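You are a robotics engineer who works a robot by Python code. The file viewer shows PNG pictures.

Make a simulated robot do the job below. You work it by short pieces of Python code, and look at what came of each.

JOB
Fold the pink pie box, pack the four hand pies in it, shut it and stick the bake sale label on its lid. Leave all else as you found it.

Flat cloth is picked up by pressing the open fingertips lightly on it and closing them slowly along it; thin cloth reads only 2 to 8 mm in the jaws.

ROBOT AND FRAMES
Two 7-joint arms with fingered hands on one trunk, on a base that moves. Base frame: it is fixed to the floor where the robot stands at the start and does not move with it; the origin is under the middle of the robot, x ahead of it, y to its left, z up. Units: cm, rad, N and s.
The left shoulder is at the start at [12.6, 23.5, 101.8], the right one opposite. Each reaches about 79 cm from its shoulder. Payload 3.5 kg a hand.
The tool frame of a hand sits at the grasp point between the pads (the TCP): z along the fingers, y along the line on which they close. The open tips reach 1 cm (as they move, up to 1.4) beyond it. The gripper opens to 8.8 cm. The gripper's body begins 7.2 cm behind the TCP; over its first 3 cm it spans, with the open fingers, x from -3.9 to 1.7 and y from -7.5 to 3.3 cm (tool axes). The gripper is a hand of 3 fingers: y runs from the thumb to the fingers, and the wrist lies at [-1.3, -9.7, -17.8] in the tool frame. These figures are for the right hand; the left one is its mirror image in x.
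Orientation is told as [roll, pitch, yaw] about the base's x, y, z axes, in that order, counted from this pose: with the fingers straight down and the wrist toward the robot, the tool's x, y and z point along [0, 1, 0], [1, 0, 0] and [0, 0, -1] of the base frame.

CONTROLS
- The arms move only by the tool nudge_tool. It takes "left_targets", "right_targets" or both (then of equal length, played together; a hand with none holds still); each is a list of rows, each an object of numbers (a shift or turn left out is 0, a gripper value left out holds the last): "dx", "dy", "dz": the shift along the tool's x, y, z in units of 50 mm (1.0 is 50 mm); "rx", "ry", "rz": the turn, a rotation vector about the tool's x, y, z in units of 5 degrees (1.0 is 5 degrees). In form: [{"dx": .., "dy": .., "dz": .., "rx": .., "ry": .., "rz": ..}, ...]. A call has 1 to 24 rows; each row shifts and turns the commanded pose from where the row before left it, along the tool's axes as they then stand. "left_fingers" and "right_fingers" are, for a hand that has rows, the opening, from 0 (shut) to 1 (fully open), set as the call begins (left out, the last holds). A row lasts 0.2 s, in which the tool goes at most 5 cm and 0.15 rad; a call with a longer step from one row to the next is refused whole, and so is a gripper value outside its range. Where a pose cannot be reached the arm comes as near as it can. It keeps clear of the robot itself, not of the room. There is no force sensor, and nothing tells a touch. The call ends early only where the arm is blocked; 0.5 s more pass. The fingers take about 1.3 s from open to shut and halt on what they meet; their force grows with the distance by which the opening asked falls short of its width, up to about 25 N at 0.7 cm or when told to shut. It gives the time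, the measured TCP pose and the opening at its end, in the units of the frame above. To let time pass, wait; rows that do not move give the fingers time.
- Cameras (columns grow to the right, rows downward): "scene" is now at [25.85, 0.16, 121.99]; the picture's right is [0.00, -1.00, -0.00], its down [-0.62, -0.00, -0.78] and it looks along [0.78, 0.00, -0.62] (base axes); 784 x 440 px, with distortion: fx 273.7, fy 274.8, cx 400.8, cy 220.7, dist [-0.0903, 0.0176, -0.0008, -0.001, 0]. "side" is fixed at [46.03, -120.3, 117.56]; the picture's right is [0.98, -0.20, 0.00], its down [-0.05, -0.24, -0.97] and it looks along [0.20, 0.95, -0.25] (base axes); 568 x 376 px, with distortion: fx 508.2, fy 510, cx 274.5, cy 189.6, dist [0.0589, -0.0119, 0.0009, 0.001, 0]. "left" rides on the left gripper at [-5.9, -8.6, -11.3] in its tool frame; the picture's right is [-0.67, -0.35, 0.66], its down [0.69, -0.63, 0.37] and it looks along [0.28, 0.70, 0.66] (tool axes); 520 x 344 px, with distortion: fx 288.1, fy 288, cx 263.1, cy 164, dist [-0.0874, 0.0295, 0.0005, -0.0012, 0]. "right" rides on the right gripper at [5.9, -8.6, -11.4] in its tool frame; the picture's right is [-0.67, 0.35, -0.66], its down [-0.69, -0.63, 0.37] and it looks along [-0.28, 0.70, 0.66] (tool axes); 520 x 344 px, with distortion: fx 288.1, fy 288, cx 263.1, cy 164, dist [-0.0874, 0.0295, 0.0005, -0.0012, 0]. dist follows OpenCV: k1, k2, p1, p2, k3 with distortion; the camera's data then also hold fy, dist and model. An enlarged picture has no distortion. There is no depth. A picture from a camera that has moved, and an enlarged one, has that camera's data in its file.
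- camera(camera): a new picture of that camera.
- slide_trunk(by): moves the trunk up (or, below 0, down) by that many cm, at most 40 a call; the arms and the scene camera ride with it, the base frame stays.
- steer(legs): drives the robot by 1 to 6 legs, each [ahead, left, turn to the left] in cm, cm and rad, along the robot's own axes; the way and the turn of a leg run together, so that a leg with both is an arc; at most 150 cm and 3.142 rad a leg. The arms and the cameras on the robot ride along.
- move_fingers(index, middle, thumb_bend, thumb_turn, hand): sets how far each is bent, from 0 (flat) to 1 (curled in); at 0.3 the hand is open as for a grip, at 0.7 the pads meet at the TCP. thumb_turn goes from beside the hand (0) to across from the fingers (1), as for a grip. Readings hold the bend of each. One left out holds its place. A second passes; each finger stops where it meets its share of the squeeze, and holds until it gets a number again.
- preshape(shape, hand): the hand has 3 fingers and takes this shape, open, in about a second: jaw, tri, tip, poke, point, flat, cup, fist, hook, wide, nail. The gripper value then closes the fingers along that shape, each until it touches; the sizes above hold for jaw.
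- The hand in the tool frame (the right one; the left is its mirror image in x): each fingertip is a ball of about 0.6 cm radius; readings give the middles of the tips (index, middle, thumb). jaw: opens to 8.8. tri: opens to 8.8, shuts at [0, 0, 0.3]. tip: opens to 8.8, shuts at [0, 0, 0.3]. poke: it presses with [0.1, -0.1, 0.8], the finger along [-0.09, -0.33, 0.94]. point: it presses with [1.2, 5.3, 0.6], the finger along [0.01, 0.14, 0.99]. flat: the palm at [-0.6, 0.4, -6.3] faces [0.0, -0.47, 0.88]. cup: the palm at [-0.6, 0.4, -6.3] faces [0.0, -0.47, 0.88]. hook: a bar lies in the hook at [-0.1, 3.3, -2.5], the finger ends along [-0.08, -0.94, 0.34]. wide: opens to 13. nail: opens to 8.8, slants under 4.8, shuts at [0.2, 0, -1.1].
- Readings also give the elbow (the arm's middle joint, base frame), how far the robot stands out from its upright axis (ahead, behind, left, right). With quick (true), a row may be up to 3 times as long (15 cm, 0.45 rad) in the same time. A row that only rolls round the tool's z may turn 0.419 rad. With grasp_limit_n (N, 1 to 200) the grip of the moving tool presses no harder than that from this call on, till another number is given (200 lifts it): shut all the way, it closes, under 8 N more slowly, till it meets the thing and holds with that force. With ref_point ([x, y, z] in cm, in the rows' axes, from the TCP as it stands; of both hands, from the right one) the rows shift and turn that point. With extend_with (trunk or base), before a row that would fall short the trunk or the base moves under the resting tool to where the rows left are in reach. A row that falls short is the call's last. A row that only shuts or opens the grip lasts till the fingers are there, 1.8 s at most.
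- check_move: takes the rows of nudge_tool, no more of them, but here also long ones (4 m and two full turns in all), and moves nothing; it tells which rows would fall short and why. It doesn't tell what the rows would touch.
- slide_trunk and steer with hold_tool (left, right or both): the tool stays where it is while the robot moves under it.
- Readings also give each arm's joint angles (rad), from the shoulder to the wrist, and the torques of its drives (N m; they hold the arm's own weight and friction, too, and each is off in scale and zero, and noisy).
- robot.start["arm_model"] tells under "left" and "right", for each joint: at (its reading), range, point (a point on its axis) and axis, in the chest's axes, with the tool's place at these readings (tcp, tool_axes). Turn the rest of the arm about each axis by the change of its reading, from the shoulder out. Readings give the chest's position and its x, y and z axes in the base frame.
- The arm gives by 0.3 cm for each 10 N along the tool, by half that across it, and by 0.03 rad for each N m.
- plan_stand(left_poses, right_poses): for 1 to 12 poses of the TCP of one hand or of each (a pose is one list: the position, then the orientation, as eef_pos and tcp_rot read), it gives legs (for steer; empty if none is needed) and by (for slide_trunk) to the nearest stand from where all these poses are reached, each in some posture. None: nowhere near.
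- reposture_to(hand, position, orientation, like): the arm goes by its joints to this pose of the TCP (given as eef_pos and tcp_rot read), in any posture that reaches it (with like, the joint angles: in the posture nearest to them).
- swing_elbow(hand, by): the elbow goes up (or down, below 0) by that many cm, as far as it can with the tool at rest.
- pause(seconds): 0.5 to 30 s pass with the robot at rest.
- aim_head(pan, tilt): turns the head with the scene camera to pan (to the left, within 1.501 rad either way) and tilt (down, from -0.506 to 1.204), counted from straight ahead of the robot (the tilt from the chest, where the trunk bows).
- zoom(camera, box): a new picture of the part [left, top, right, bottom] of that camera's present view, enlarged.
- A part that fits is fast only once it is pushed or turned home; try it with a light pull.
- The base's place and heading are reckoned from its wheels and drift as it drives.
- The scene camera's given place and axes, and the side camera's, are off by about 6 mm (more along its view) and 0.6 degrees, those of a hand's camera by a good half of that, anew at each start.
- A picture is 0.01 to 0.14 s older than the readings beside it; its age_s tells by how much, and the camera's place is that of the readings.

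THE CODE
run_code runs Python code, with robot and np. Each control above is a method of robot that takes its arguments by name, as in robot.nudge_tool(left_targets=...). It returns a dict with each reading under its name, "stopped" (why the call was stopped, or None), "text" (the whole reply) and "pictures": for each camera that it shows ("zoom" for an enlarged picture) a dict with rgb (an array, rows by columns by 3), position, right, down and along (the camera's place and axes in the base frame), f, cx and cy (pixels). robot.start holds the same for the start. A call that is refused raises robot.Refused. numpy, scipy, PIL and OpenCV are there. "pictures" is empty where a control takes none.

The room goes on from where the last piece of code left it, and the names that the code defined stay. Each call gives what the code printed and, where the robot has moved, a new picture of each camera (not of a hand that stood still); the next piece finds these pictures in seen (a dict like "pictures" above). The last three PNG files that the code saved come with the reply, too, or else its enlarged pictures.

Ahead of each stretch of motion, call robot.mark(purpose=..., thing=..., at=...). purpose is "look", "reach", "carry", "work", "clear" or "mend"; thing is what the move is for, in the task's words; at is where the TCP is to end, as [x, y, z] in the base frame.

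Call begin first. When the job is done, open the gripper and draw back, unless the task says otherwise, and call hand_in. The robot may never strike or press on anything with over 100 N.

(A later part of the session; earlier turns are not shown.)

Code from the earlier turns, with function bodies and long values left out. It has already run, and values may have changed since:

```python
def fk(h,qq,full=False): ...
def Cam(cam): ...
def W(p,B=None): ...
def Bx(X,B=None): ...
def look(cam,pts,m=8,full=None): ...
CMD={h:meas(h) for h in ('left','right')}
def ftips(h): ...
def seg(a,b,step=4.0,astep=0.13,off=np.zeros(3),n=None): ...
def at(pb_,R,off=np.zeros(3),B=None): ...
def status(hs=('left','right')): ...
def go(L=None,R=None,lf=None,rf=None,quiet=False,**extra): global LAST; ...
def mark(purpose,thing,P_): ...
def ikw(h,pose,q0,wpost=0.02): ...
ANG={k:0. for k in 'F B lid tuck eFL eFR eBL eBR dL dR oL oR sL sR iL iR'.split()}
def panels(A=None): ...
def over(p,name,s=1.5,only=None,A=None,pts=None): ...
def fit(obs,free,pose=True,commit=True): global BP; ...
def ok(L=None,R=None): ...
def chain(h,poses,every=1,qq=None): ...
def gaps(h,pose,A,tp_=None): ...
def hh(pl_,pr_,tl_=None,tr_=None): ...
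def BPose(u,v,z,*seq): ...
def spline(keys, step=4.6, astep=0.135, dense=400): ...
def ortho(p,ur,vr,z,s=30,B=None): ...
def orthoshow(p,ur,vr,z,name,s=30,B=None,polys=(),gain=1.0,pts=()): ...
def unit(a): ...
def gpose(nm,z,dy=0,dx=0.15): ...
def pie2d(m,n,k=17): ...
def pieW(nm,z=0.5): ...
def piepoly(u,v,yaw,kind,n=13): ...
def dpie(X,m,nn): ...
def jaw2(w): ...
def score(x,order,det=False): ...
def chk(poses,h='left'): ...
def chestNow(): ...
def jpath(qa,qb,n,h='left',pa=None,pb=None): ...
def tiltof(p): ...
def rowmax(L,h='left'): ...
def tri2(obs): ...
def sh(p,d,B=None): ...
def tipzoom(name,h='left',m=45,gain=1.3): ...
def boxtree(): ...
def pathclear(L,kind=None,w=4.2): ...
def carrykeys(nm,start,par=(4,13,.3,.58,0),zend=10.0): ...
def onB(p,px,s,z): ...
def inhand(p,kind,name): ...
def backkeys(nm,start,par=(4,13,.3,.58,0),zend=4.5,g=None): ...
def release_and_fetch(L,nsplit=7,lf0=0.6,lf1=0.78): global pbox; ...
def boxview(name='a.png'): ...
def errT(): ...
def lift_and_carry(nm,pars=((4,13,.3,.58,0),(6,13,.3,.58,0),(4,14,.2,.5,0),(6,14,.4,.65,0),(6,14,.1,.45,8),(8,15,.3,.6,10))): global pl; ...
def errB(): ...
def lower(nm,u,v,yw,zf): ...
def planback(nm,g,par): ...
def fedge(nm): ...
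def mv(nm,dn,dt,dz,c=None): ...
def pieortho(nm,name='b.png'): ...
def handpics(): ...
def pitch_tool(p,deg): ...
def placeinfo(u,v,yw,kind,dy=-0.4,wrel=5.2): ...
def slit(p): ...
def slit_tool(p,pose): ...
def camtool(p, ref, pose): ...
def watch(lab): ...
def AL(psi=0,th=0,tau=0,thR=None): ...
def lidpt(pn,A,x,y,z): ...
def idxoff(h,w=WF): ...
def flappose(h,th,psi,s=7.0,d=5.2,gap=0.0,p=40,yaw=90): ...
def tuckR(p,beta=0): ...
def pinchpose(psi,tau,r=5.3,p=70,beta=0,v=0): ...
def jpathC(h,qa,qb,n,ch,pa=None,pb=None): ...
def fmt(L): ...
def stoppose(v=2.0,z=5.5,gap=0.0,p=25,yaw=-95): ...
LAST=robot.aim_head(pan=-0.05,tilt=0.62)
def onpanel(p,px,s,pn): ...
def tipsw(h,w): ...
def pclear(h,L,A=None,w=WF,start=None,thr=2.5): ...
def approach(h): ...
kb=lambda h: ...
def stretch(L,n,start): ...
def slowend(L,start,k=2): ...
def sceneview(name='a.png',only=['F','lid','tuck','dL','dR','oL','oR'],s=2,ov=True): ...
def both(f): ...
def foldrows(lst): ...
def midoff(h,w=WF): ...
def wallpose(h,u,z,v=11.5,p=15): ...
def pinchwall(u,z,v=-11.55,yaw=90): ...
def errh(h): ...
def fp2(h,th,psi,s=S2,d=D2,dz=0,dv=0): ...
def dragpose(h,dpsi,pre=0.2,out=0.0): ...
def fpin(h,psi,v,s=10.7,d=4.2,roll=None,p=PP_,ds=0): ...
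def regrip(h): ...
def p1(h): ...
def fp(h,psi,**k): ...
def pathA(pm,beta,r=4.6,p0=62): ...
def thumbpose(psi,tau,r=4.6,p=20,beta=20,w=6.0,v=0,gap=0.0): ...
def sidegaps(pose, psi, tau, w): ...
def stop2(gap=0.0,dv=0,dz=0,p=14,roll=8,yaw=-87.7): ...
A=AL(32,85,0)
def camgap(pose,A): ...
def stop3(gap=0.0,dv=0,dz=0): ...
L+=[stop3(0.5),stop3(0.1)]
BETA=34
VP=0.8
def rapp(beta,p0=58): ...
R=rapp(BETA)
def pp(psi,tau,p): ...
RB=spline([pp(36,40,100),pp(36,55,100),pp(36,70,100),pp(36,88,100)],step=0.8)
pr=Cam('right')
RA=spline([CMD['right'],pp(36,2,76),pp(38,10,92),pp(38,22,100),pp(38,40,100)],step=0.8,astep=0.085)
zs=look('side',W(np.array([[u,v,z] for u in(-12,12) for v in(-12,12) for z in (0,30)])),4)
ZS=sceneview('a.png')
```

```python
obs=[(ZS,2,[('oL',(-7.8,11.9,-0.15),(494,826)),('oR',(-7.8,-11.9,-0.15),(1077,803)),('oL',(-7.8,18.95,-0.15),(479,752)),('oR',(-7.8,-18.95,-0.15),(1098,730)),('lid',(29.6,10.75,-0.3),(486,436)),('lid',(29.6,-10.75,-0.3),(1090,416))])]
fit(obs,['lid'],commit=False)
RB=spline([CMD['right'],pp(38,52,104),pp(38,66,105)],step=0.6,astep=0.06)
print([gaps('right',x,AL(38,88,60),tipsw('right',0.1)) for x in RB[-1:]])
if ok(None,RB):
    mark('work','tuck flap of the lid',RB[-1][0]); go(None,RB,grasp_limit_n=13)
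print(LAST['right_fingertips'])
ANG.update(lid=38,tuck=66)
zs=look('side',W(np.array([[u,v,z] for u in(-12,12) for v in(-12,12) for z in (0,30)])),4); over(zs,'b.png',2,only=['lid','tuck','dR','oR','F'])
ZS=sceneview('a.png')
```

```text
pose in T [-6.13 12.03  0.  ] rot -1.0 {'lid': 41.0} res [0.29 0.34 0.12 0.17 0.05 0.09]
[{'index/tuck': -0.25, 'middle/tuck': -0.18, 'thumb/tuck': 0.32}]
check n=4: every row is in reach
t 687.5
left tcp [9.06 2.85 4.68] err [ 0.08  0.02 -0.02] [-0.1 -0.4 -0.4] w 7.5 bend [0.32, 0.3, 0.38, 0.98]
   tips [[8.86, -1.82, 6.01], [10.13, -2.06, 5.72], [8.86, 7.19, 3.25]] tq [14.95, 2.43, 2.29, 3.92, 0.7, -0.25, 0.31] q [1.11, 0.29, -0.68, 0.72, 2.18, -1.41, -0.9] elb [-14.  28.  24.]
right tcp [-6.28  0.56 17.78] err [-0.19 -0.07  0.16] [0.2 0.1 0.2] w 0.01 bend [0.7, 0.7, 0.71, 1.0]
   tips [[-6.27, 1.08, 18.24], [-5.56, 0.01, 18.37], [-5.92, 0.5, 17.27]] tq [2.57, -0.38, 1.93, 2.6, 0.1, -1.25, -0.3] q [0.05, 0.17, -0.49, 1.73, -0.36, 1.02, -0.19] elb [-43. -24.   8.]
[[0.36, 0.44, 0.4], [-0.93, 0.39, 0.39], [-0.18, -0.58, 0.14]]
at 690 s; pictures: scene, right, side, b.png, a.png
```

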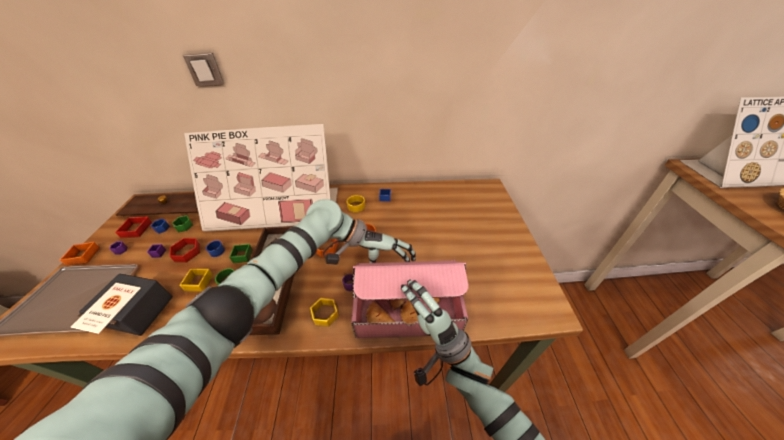

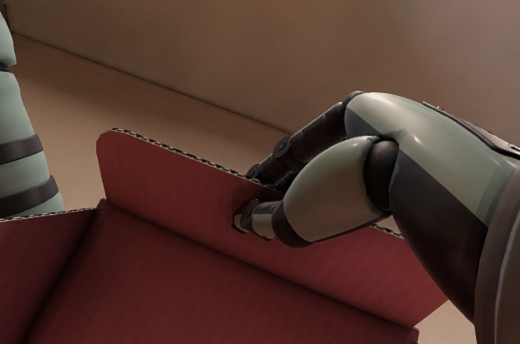

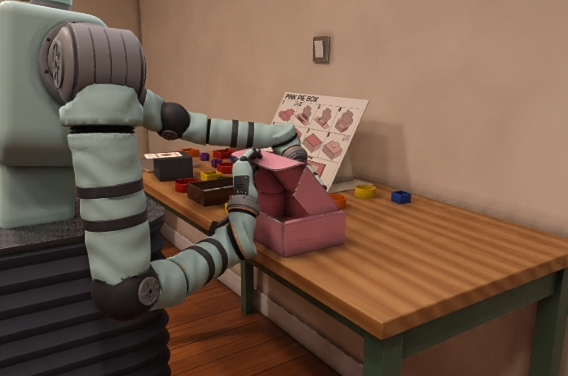

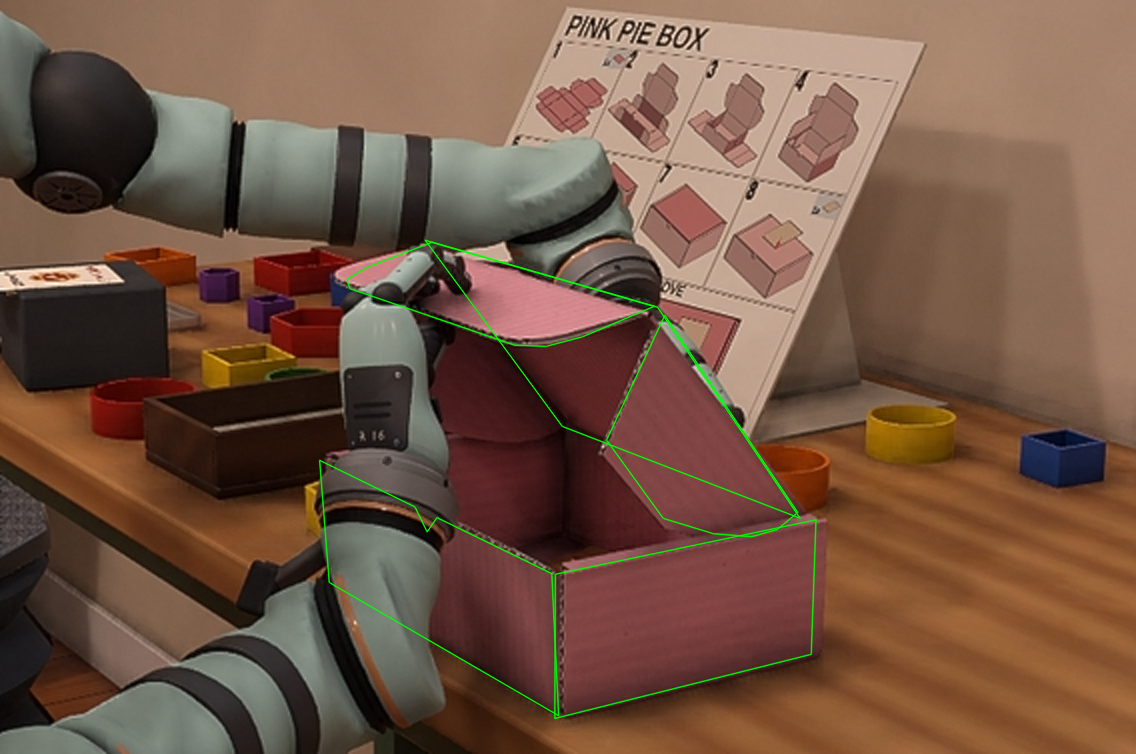

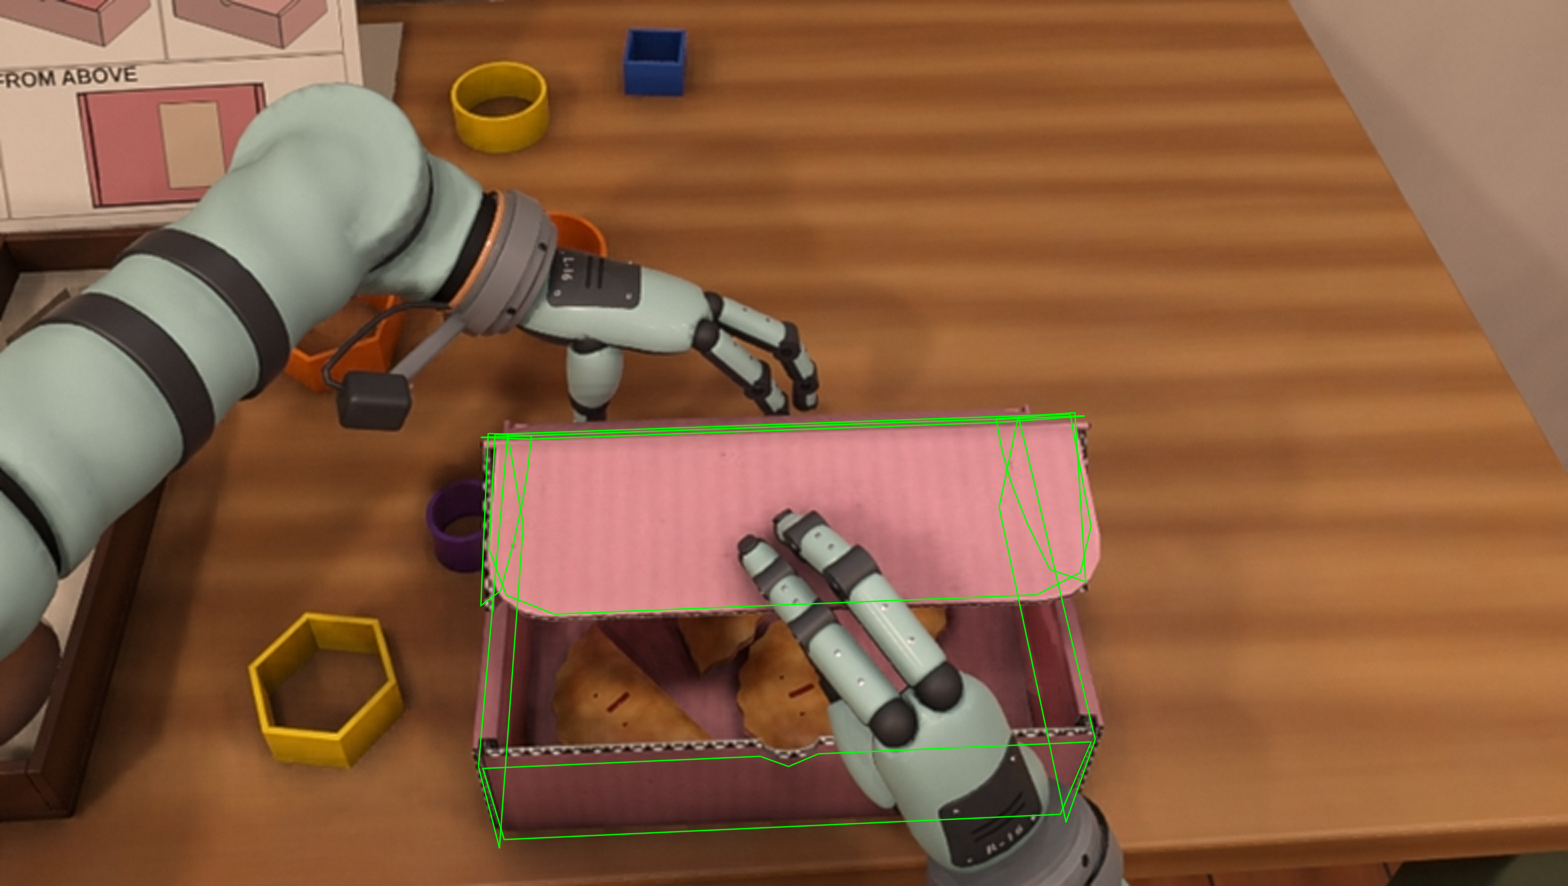

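```python
obs=[(ZS,2,[('oL',(-7.8,11.9,-0.15),(494,826)),('oR',(-7.8,-11.9,-0.15),(1077,803)),('oL',(-7.8,18.95,-0.15),(479,750)),('oR',(-7.8,-18.95,-0.15),(1098,728)),('lid',(29.6,10.75,-0.3),(485,438)),('lid',(29.6,-10.75,-0.3),(1089,422)),('tuck',(36.1,8,-0.15),(556,617)),('tuck',(36.1,-8,-0.15),(1044,600))])]
fit(obs,['lid','tuck'])
Pm=Bx(CMD['right'][0]+CMD['right'][1]@[0,0,.3]); print(Pm, lidpt('tuck',ANG,29.6+4.6,VP,-0.15))
VP=float(Pm[1])
RB=spline([CMD['right'],pp(42,74,105),pp(42,87,105)],step=0.6,astep=0.06)
print([gaps('right',x,AL(42,88,87),tipsw('right',0.1)) for x in RB[-1:]]); print([Bx(x[0]).round(2) for x in RB])
ok(None,RB)
```

```text
pose in T [-6.1  12.04  0.  ] rot -1.0 {'lid': 41.7, 'tuck': 56.7} res [0.26 0.35 0.1  0.11 0.08 0.05 0.05 0.05]
[-6.497  0.949 17.681] [-6.675  0.8   17.513]
[{'thumb/tuck': -0.25, 'middle/tuck': -0.04, 'index/tuck': 0.29, 'wrist/table': 2.09}]
[array([-6.72,  0.78, 17.09]), array([-6.66,  0.78, 16.57]), array([-6.57,  0.78, 16.05]), array([-6.35,  0.78, 15.57]), array([-6.02,  0.78, 15.17])]
check n=5: every row is in reach
at 693 s; pictures: scene, side
```

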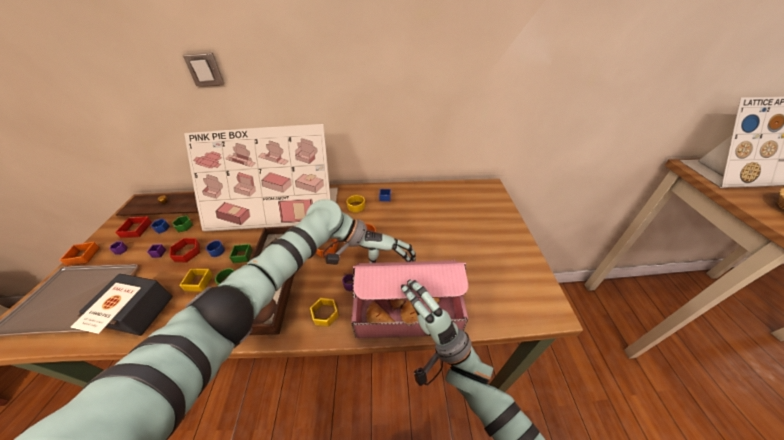

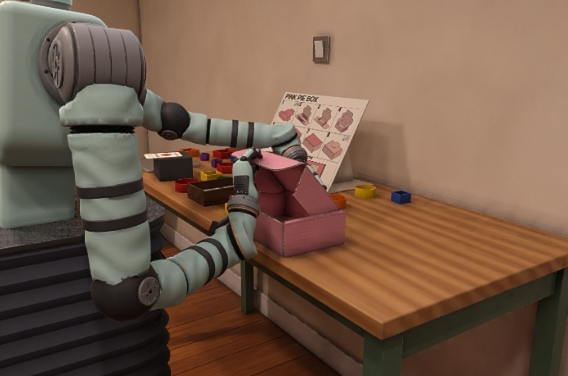

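```python
RB=spline([CMD['right'],pp(41,74,104),pp(40,88,103)],step=0.6,astep=0.06)
mark('work','tuck flap of the lid',RB[-1][0]); go(None,RB)
print(LAST['right_fingertips'])
ANG.update(lid=41,tuck=84)
zs=look('side',W(np.array([[u,v,z] for u in(-12,12) for v in(-12,12) for z in (0,30)])),4); over(zs,'b.png',2,only=['lid','tuck','dR','oR','F'])
ZS=sceneview('a.png')
```

```text
t 695.0
left tcp [8.42 3.15 4.63] err [ 0.1   0.05 -0.07] [-0.2 -0.5 -0.3] w 7.5 bend [0.38, 0.3, 0.38, 0.98]
   tips [[8.12, -0.82, 5.49], [9.53, -1.75, 5.67], [8.23, 7.6, 3.21]] tq [13.6, 2.16, 2.23, 4.03, 0.81, -0.58, 0.35] q [1.11, 0.29, -0.68, 0.72, 2.18, -1.41, -0.9] elb [-15.  29.  24.]
right tcp [-6.04  0.65 15.96] err [-0.36 -0.13  0.38] [ 0.2 -0.6  0.1] w 0.05 bend [0.71, 0.69, 0.69, 1.0]
   tips [[-6.2, 1.41, 16.19], [-5.48, 0.16, 16.85], [-5.66, 0.68, 15.29]] tq [1.4, 0.05, 2.3, 0.78, 0.42, -1.51, -0.31] q [0.08, 0.19, -0.52, 1.65, -0.3, 1.06, -0.26] elb [-42. -25.   8.]
[[0.69, 0.26, 0.34], [-0.83, 0.74, 0.35], [-0.1, -0.74, 0.19]]
at 698 s; pictures: scene, right, side, b.png, a.png
```

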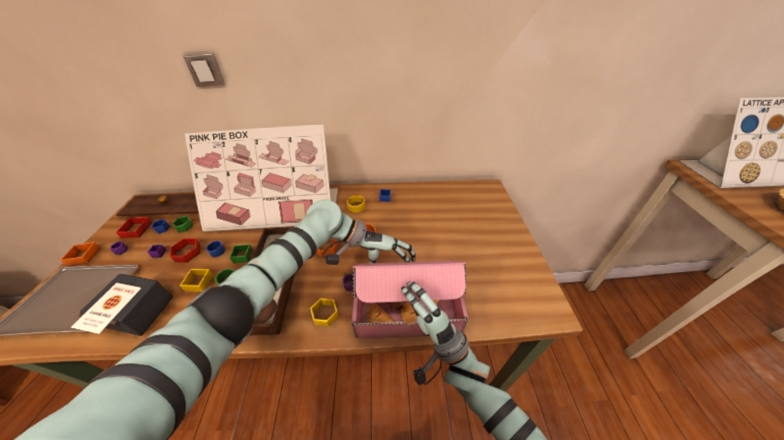

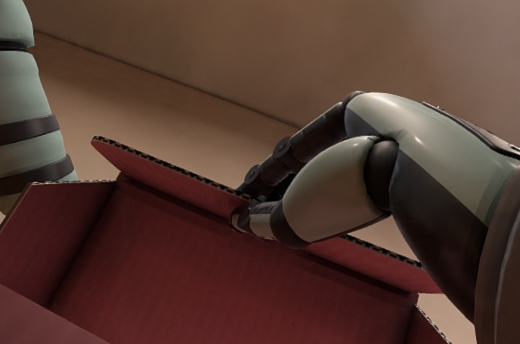

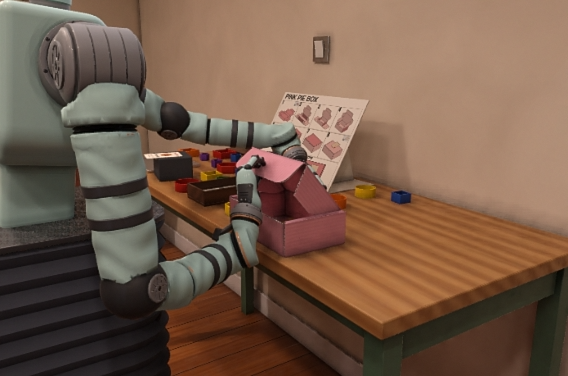

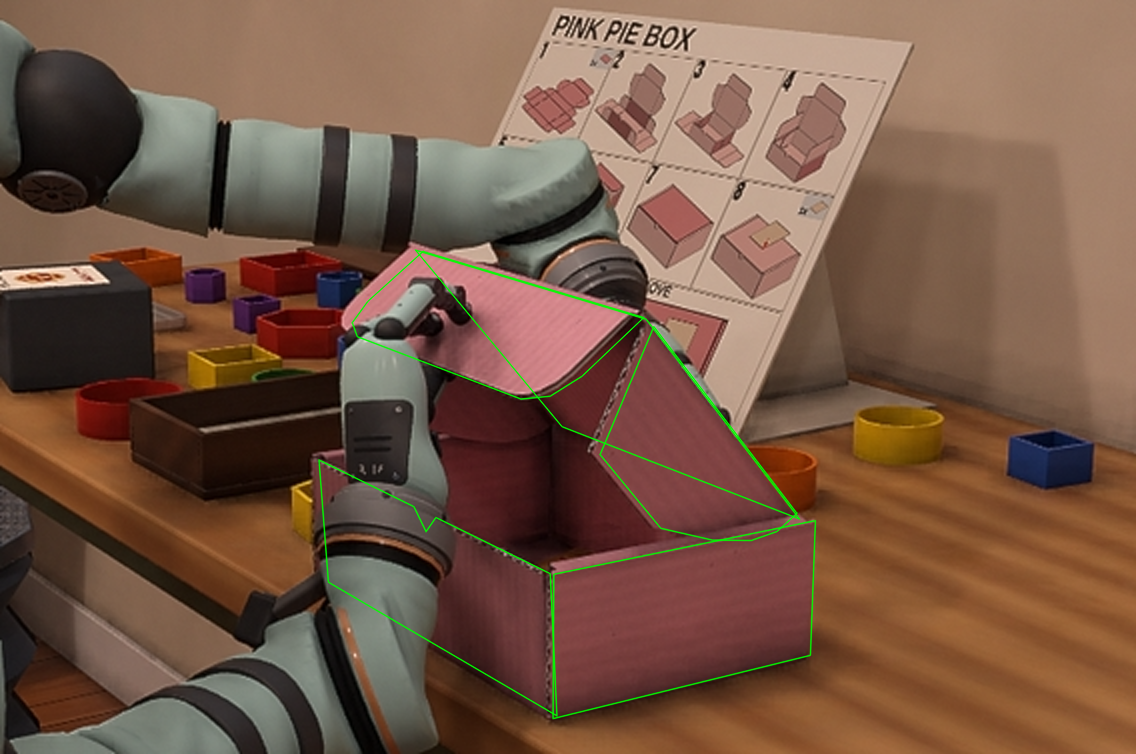

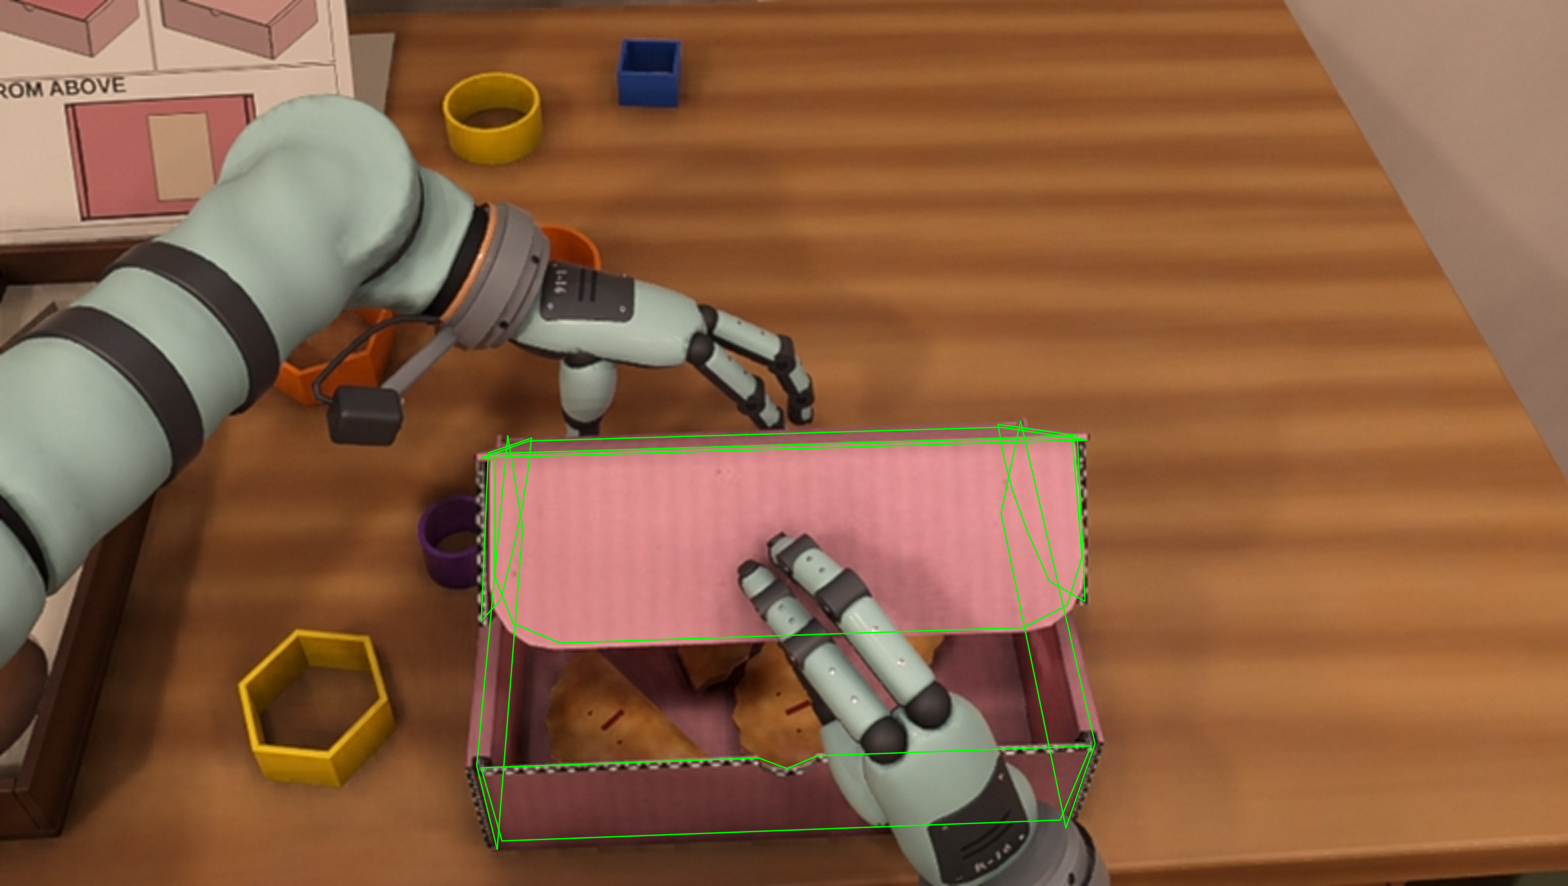

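```python
WC=8.0; BC=15; VC=0.3
def tp(psi,tau,p,r=4.6,gap=0.0,beta=None): return thumbpose(psi,tau,r,p,BC if beta is None else beta,WC,VC,gap)
def thumbat(u,z,p,beta,v=0.3): return at([u,v,z],tuckR(p,beta),tipsw('right',WC)[2])
keys=[CMD['right'],at([-5.6,0.7,17.0],tuckR(97,34)),at([-5.3,0.5,19.6],tuckR(84,36)),thumbat(-9.0,17.8,62,38),thumbat(-9.6,22,38,32),thumbat(-7.2,24.2,14,22),tp(33,43,2,gap=1.3)]
RC=spline(keys,step=3.0,astep=0.135)
RD=spline([RC[-1],tp(38,45,0),tp(48,52,0),tp(52,65,3),tp(53,85,10),tp(54,104,17),tp(62,105,22),tp(70,104,28)],step=1.0)
print(len(RC),len(RD),chk(RC,'right'))
X=RC+RD; X=[X[i] for i in sorted(set(np.round(np.linspace(0,len(X)-1,24)).astype(int)))]; print(chk(X,'right'))
print(pclear('right',RC,AL(32,85,43),WC))
chain('right',RC+RD,3)
for psi,tau,p in [(54,104,17),(62,105,22),(70,104,28),(70,104,31)]:
    P_=tp(psi,tau,p); print(psi,tau,p,Bx(P_[0]+P_[1]@tipsw('right',WC)[2]).round(2),sidegaps(P_,psi,tau,WC),hh(CMD['left'],P_,ftips('left'),tipsw('right',WC)),lidpt('tuck',AL(psi,88,tau),36.1,0,-0.3).round(2))
print(lidpt('F',ANG,-14.4,3,0),lidpt('F',ANG,-14.4,3,-0.3),panels()['F'].round(2))
```

```text
14 15 row 10: the arm would meet the robot's body; 0.8 cm and 0.122
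row 10: the arm would meet the robot's body; 1.0 cm and 0.122
[(0, -0.5, 'middle/tuck'), (1, 0.5, 'index/tuck'), (2, 2.1, 'index/tuck'), (10, 2.3, 'thumb/tuck'), (11, 2.3, 'thumb/tuck'), (12, 2.0, 'thumb/tuck'), (13, 1.2, 'thumb/tuck')]
0 [ 0.04  0.19 -0.51  1.79 -0.19  0.79 -0.13] 0.0 0.0
3 [-0.04  0.21 -0.49  2.18  0.11  0.04  0.18] 0.0 0.0
6 [-0.01  0.01 -0.42  2.44  0.31 -0.82  0.47] 0.0 0.0
9 [ 0.25 -0.37 -0.28  2.46  0.42 -1.73  0.69] 0.0 0.0
12 [ 0.68 -0.37 -0.09  2.2   0.66 -2.4   1.16] 0.0 0.0
15 [ 0.69 -0.37 -0.06  2.07  0.67 -2.45  1.2 ] 0.0 0.0
18 [ 0.58 -0.35 -0.14  2.11  0.65 -2.41  1.19] 0.0 0.0
21 [ 0.47 -0.26 -0.25  2.16  0.61 -2.27  1.19] 0.0 0.0
24 [ 0.36 -0.   -0.45  2.19  0.4  -1.81  1.15] 0.0 0.0
27 [ 0.26  0.17 -0.61  2.18  0.1  -1.44  1.19] 0.0 0.0
28 [ 0.23  0.21 -0.66  2.17 -0.01 -1.32  1.22] 0.0 0.0
54 104 17 [-6.73  0.3  11.84] {'thumb/tuck': (-0.1, 'out', 4.6)} (5.73, 'palm', 'index') [-6.91  0.    9.85]
62 105 22 [-7.2   0.3   9.75] {'thumb/tuck': (-0.1, 'out', 4.6)} (5.95, 'palm', 'index') [-7.06  0.    7.76]
70 104 28 [-7.52  0.3   7.68] {'thumb/lid': (1.19, 'in', 17.1), 'thumb/tuck': (-0.1, 'out', 4.6)} (6.47, 'palm', 'index') [-7.14  0.    5.72]
70 104 31 [-7.52  0.3   7.68] {'thumb/tuck': (-0.1, 'out', 4.6)} (6.74, 'palm', 'index') [-7.14  0.    5.72]
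[-7.864  3.     6.627] [-8.163  3.     6.61 ] [[ -7.47 -11.5   -0.14]
 [ -7.88 -11.5    6.98]
 [ -7.88  -1.1    6.98]
 [ -7.82   0.     5.93]
 [ -7.88   1.1    6.98]
 [ -7.88  11.5    6.98]
 [ -7.47  11.5   -0.14]
 [ -7.47 -11.5   -0.14]]
at 701 s; pictures: scene, side
```

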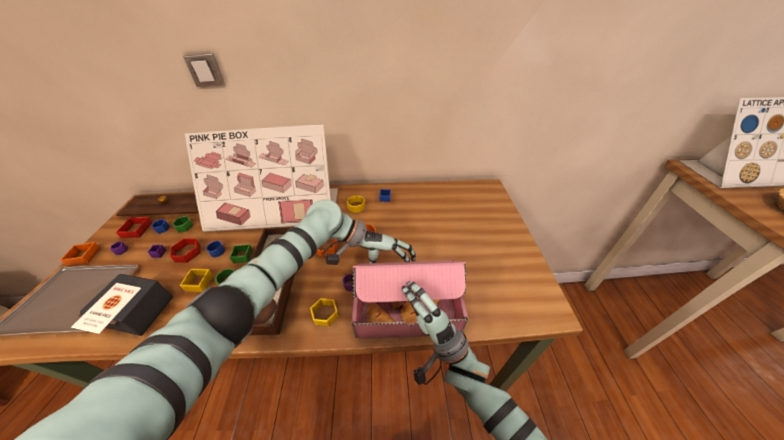

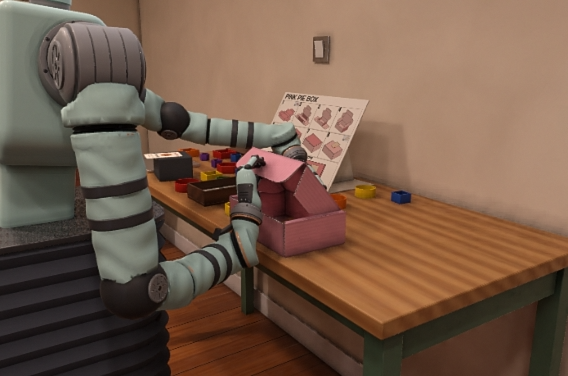

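```python
def plan(p0,bc,yaw=0):
    keys=[CMD['right'],at([-5.6,0.7,17.0],tuckR(97,34)),at([-5.3,0.5,19.6],tuckR(84,38)),thumbat(-8.6,17.8,62,max(42,bc)),thumbat(-9.0,21.8,(62+p0)/2,max(42,bc)),thumbat(-7.0,23.9,p0+6,max(32,bc)),tp(33,43,p0,gap=1.2,beta=bc)]
    RC=spline(keys,step=3.0,astep=0.135)
    RD=spline([RC[-1],tp(38,45,p0,beta=bc),tp(48,52,p0,beta=bc),tp(52,65,max(p0,3),beta=bc),tp(53,85,max(p0,10),beta=bc),tp(54,104,max(p0,17),beta=bc),tp(62,105,max(p0,24),beta=bc),tp(70,104,max(p0,33),beta=bc)],step=1.0)
    return RC,RD
def sub(X): return [X[i] for i in sorted(set(np.round(np.linspace(0,len(X)-1,min(24,len(X)))).astype(int)))]
for p0 in (0,10,20,30):
    for bc in (20,32,45):
        RC,RD=plan(p0,bc); print(p0,bc,len(RC),chk(sub(RC+RD),'right'))
```

```text
0 20 15 ok
0 32 15 ok
0 45 14 ok
10 20 14 ok
10 32 13 ok
10 45 13 ok
20 20 13 ok
20 32 12 ok
20 45 12 ok
30 20 12 ok
30 32 11 ok
30 45 11 ok
at 707 s; pictures: scene, side
```

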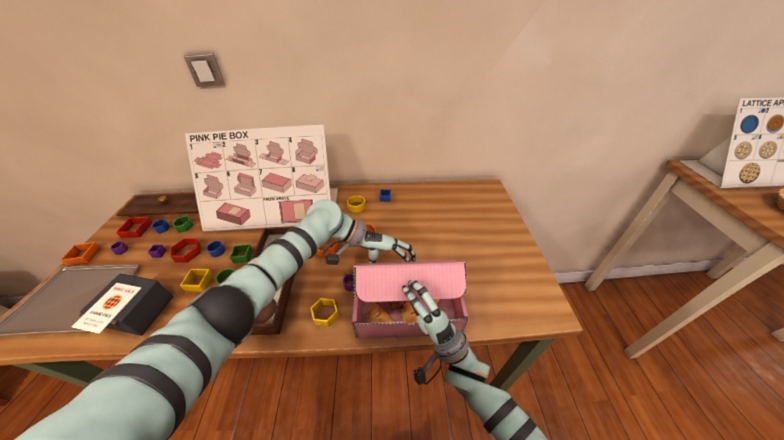

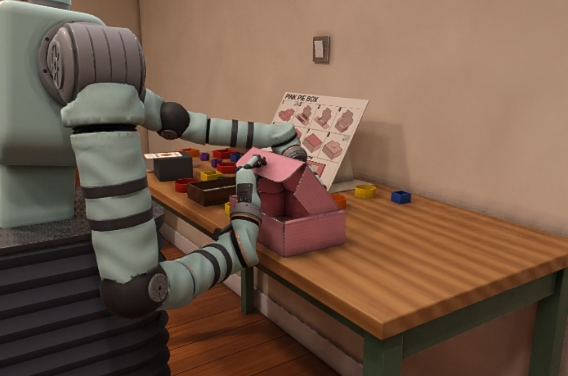

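```python
BC=20; P0=8
RC,RD=plan(P0,BC)
RC=[seg(CMD['right'],RC[0],n=2)[0]]+RC
print(pclear('right',RC,AL(32,85,43),WC))
if ok(None,RC):
    mark('reach','tuck flap of the lid',RC[-1][0]); go(None,RC,rf=0.91,grasp_limit_n=200)
print(LAST['right_fingertips'])
ANG.update(lid=33,tuck=43)
zs=look('side',W(np.array([[u,v,z] for u in(-12,12) for v in(-12,12) for z in (0,30)])),4); over(zs,'b.png',2,only=['lid','tuck','dR','oR','F'])
ZS=sceneview('a.png')
pr=Cam('right'); over(pr,'c.png',2,only=['F','lid','tuck','dR','dL'])
```

```text
[(0, -0.5, 'middle/tuck'), (1, -0.5, 'index/tuck'), (2, 0.5, 'index/tuck'), (3, 2.0, 'index/tuck'), (8, 2.1, 'thumb/tuck'), (9, 2.0, 'thumb/tuck'), (10, 1.9, 'thumb/tuck'), (11, 1.8, 'thumb/tuck'), (12, 1.9, 'thumb/tuck'), (13, 1.7, 'thumb/tuck'), (14, 1.1, 'thumb/tuck')]
check n=15: every row is in reach
t 713.0
left tcp [8.39 3.21 4.75] err [0.07 0.12 0.05] [-0.3 -0.4 -0.3] w 8.03 bend [0.31, 0.3, 0.35, 0.97]
   tips [[8.15, -1.63, 6.14], [9.51, -1.68, 5.79], [8.19, 7.92, 3.07]] tq [15.32, 3.5, 3.17, 2.84, 0.49, 0.15, 0.06] q [1.1, 0.3, -0.68, 0.74, 2.17, -1.4, -0.89] elb [-15.  29.  24.]
right tcp [ 0.18  0.32 23.76] err [-0.08  0.11  0.32] [ 0.2 -0.1 -0.1] w 8.05 bend [0.33, 0.34, 0.33, 0.98]
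   tips [[4.66, 0.91, 24.24], [4.78, -0.35, 23.85], [-4.35, 0.37, 22.88]] tq [7.4, -0.01, 2.46, 2.77, -0.19, 0.15, -0.03] q [0.8, 0.21, -0.36, 2.16, 1.09, -2.29, 1.72] elb [-21. -22.  16.]
[[0.51, 4.5, 0.36], [-0.81, 4.56, 0.3], [-0.03, -4.61, 0.23]]
at 717 s; pictures: scene, right, left, side, b.png, a.png, c.png
```

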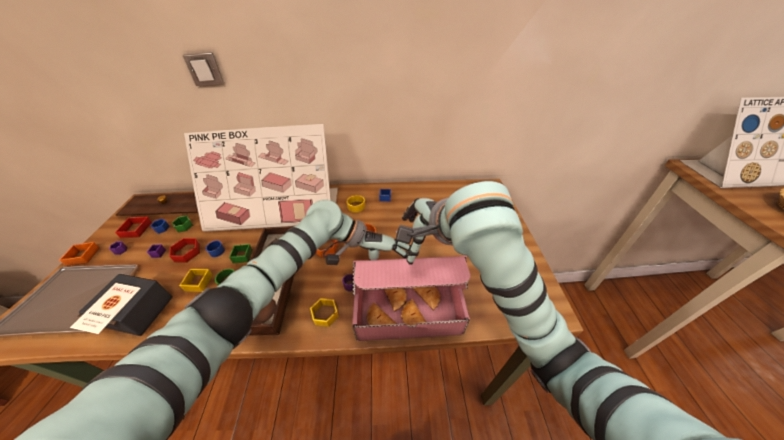

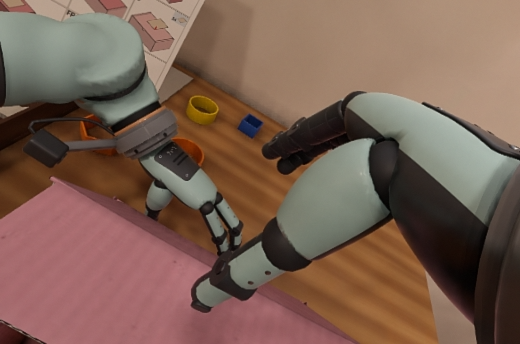

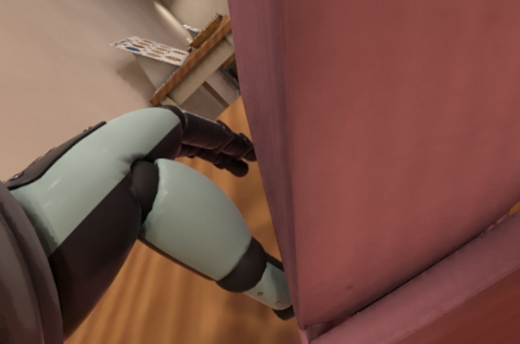

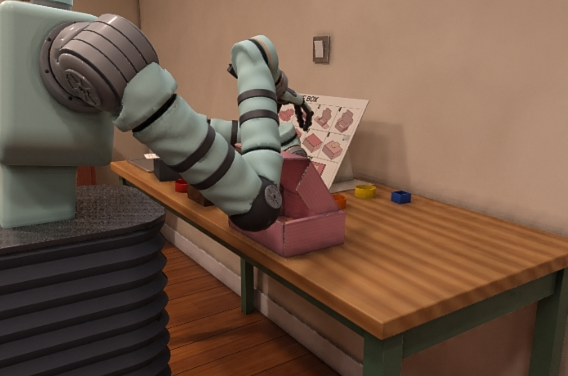

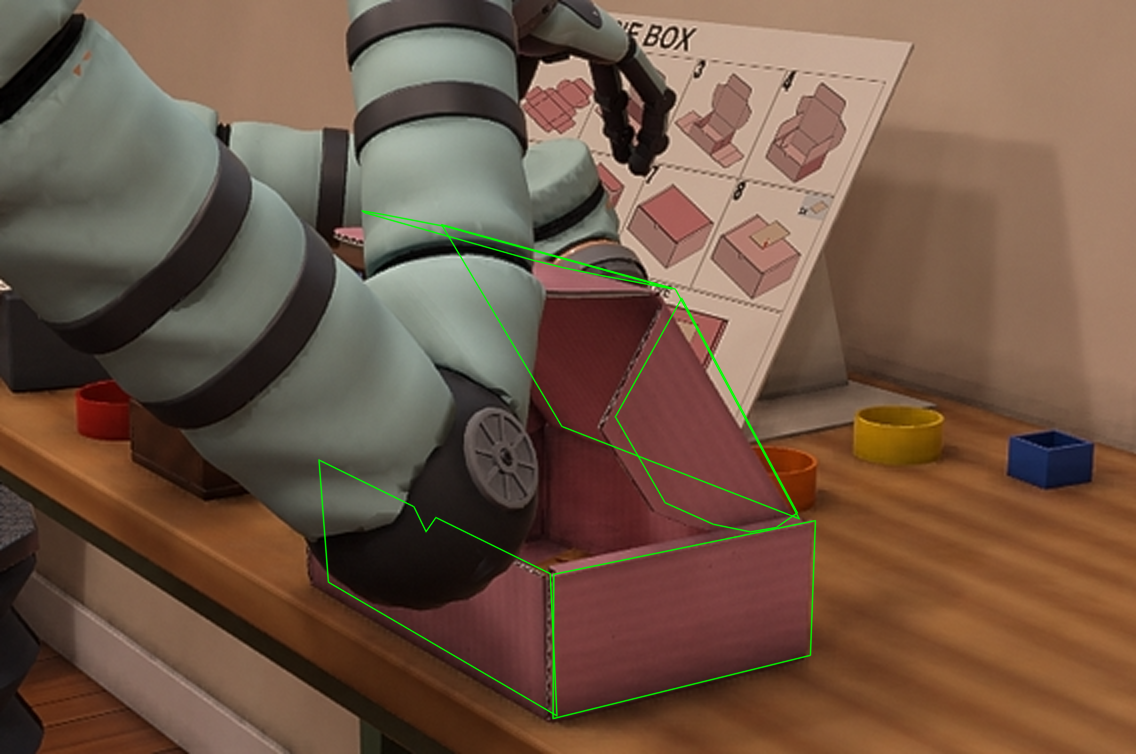

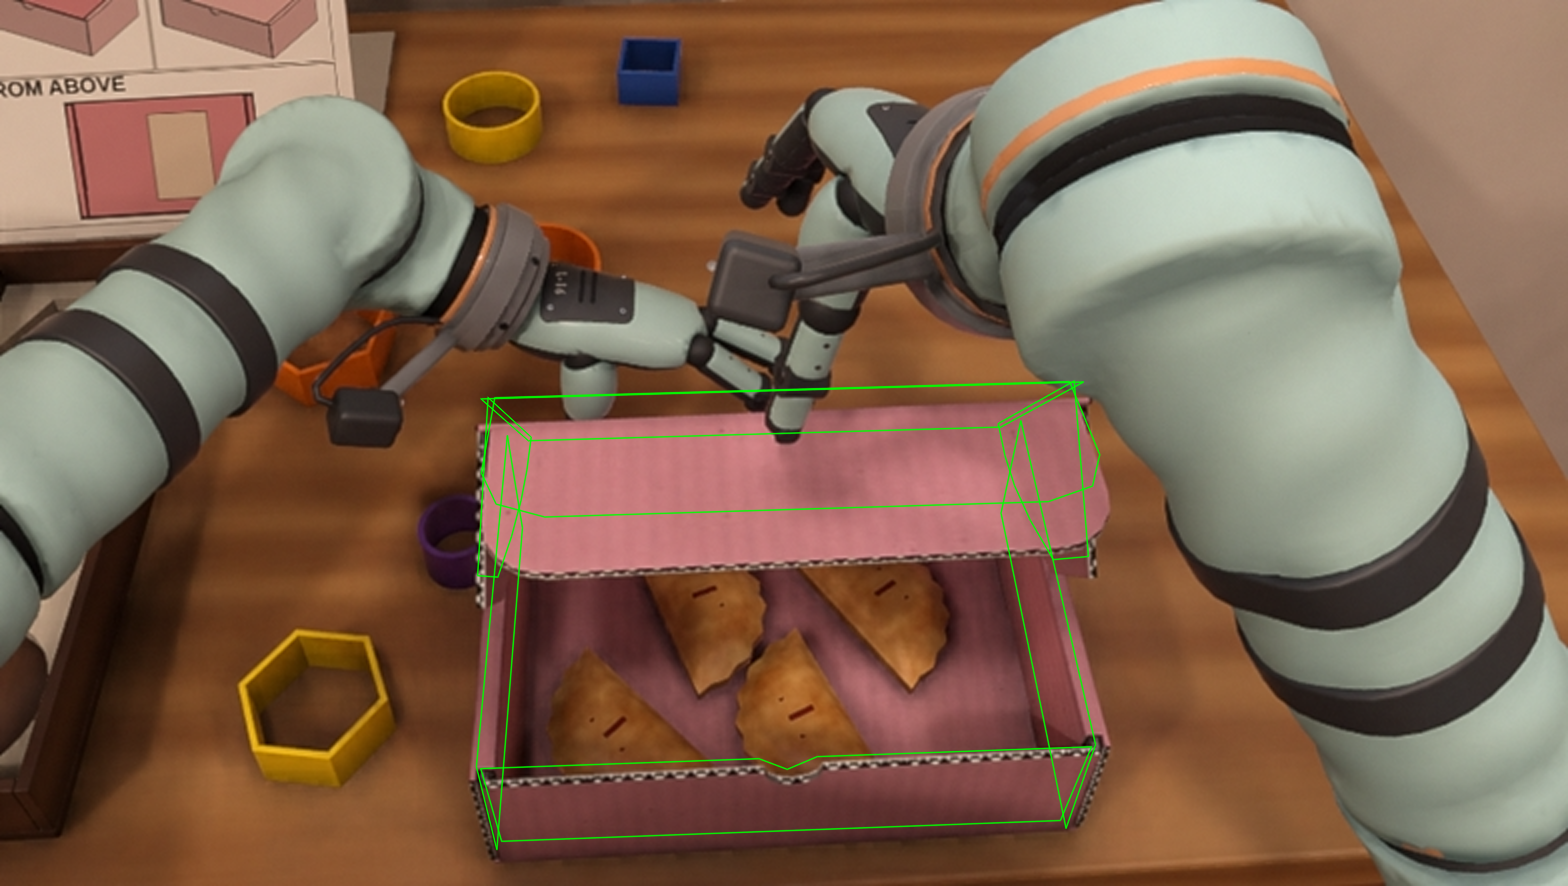

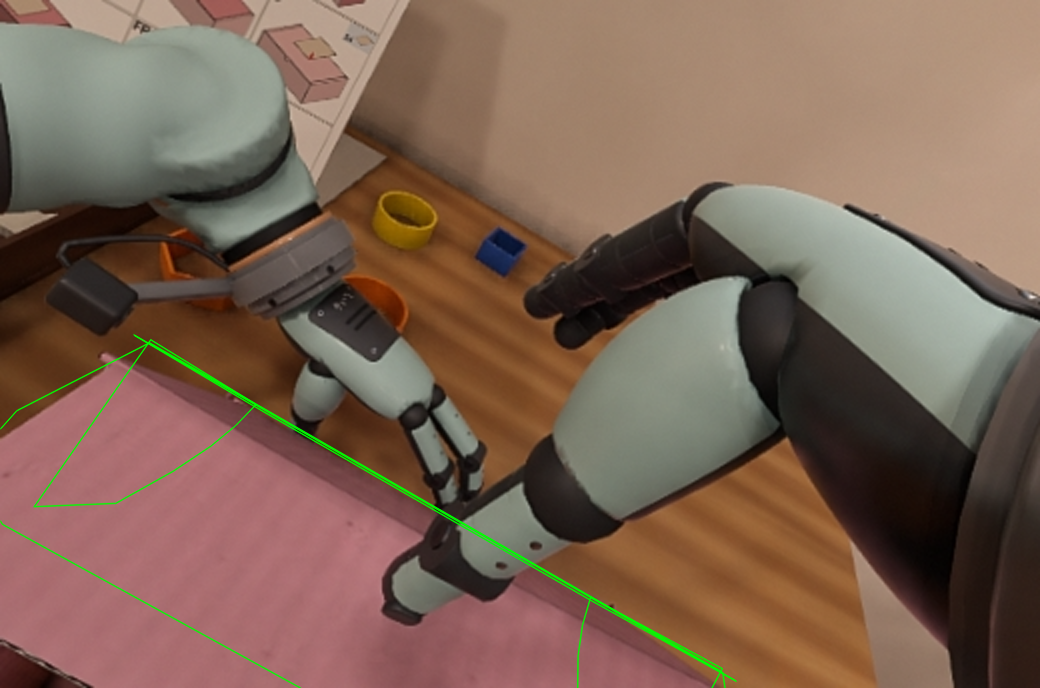

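```python
obs=[(ZS,2,[('oL',(-7.8,11.9,-0.15),(490,857)),('oR',(-7.8,-11.9,-0.15),(1085,823)),('oL',(-7.8,18.95,-0.15),(475,781)),('oR',(-7.8,-18.95,-0.15),(1106,750)),('lid',(29.6,10.75,-0.3),(481,427)),('lid',(29.6,-10.75,-0.3),(1087,399)),('tuck',(36.1,8,-0.15),(545,577)),('tuck',(36.1,-8,-0.15),(1055,554))])]
fit(obs,['lid','tuck'])
over(ZS,'a.png',2,only=['F','lid','tuck','dL','dR','oL','oR']); over(pr,'c.png',2,only=['F','lid','tuck','dR','dL']); over(zs,'b.png',2,only=['lid','tuck','dR','oR','F'])
status()
RD=spline([CMD['right'],tp(ANG['lid'],ANG['tuck'],P0,r=4.5,gap=0.3),tp(42,48,P0,r=4.5),tp(49,54,P0,r=4.5),tp(52,66,P0,r=4.5),tp(53,85,11,r=4.5),tp(54,102,17,r=4.5)],step=1.0)
print(len(RD),chk(RD,'right'))
cp=np.array(LAST['chest position']); cR=np.array(LAST['chest axes']).T; qq=np.array(LAST['right_joint angles'])
for x in RD[::3]+[tp(70,104,31)]:
    qq,_,_=ikw('right',x,qq); P_,RR,pts,ax=fk('right',qq,True); print(qq.round(2),Bx(cp+cR@pts[3]).round(0),Bx(cp+cR@pts[5]).round(0))
```

```text
pose in T [-6.38 11.99  0.  ] rot -0.0 {'lid': 36.5, 'tuck': 48.4} res [0.29 0.48 0.09 0.16 0.03 0.06 0.21 0.05]
left tcp [8.73 3.12 4.75] err [0.07 0.12 0.05] [-0.3 -0.4 -0.3] w 8.03 bend [0.31, 0.3, 0.35, 0.97]
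   tips [[8.4, -1.72, 6.14], [9.76, -1.79, 5.79], [8.61, 7.83, 3.07]] tq [15.32, 3.5, 3.17, 2.84, 0.49, 0.15, 0.06] q [1.1, 0.3, -0.68, 0.74, 2.17, -1.4, -0.89] elb [-15.  29.  24.]
right tcp [ 0.47  0.37 23.76] err [-0.08  0.11  0.32] [ 0.2 -0.1 -0.1] w 8.05 bend [0.33, 0.34, 0.33, 0.98]
   tips [[4.96, 0.88, 24.24], [5.05, -0.38, 23.85], [-4.06, 0.5, 22.88]] tq [7.4, -0.01, 2.46, 2.77, -0.19, 0.15, -0.03] q [0.8, 0.21, -0.36, 2.16, 1.09, -2.29, 1.72] elb [-21. -22.  16.]
12 ok
[ 0.77  0.22 -0.38  2.16  1.05 -2.23  1.69] [-22. -23.  16.] [-12.  -7.  37.]
[ 0.69  0.25 -0.43  2.22  0.99 -2.16  1.67] [-24. -24.  14.] [-14.  -7.  35.]
[ 0.61  0.27 -0.49  2.26  0.91 -2.09  1.65] [-26. -25.  13.] [-15.  -7.  33.]
[ 0.55  0.33 -0.56  2.25  0.77 -1.92  1.6 ] [-28. -27.  12.] [-16.  -7.  30.]
[ 0.41  0.53 -0.88  2.21 -0.02 -1.3   1.65] [-32. -32.  12.] [-20.  -7.  19.]
at 719 s; pictures: scene, side, a.png, c.png, b.png
```

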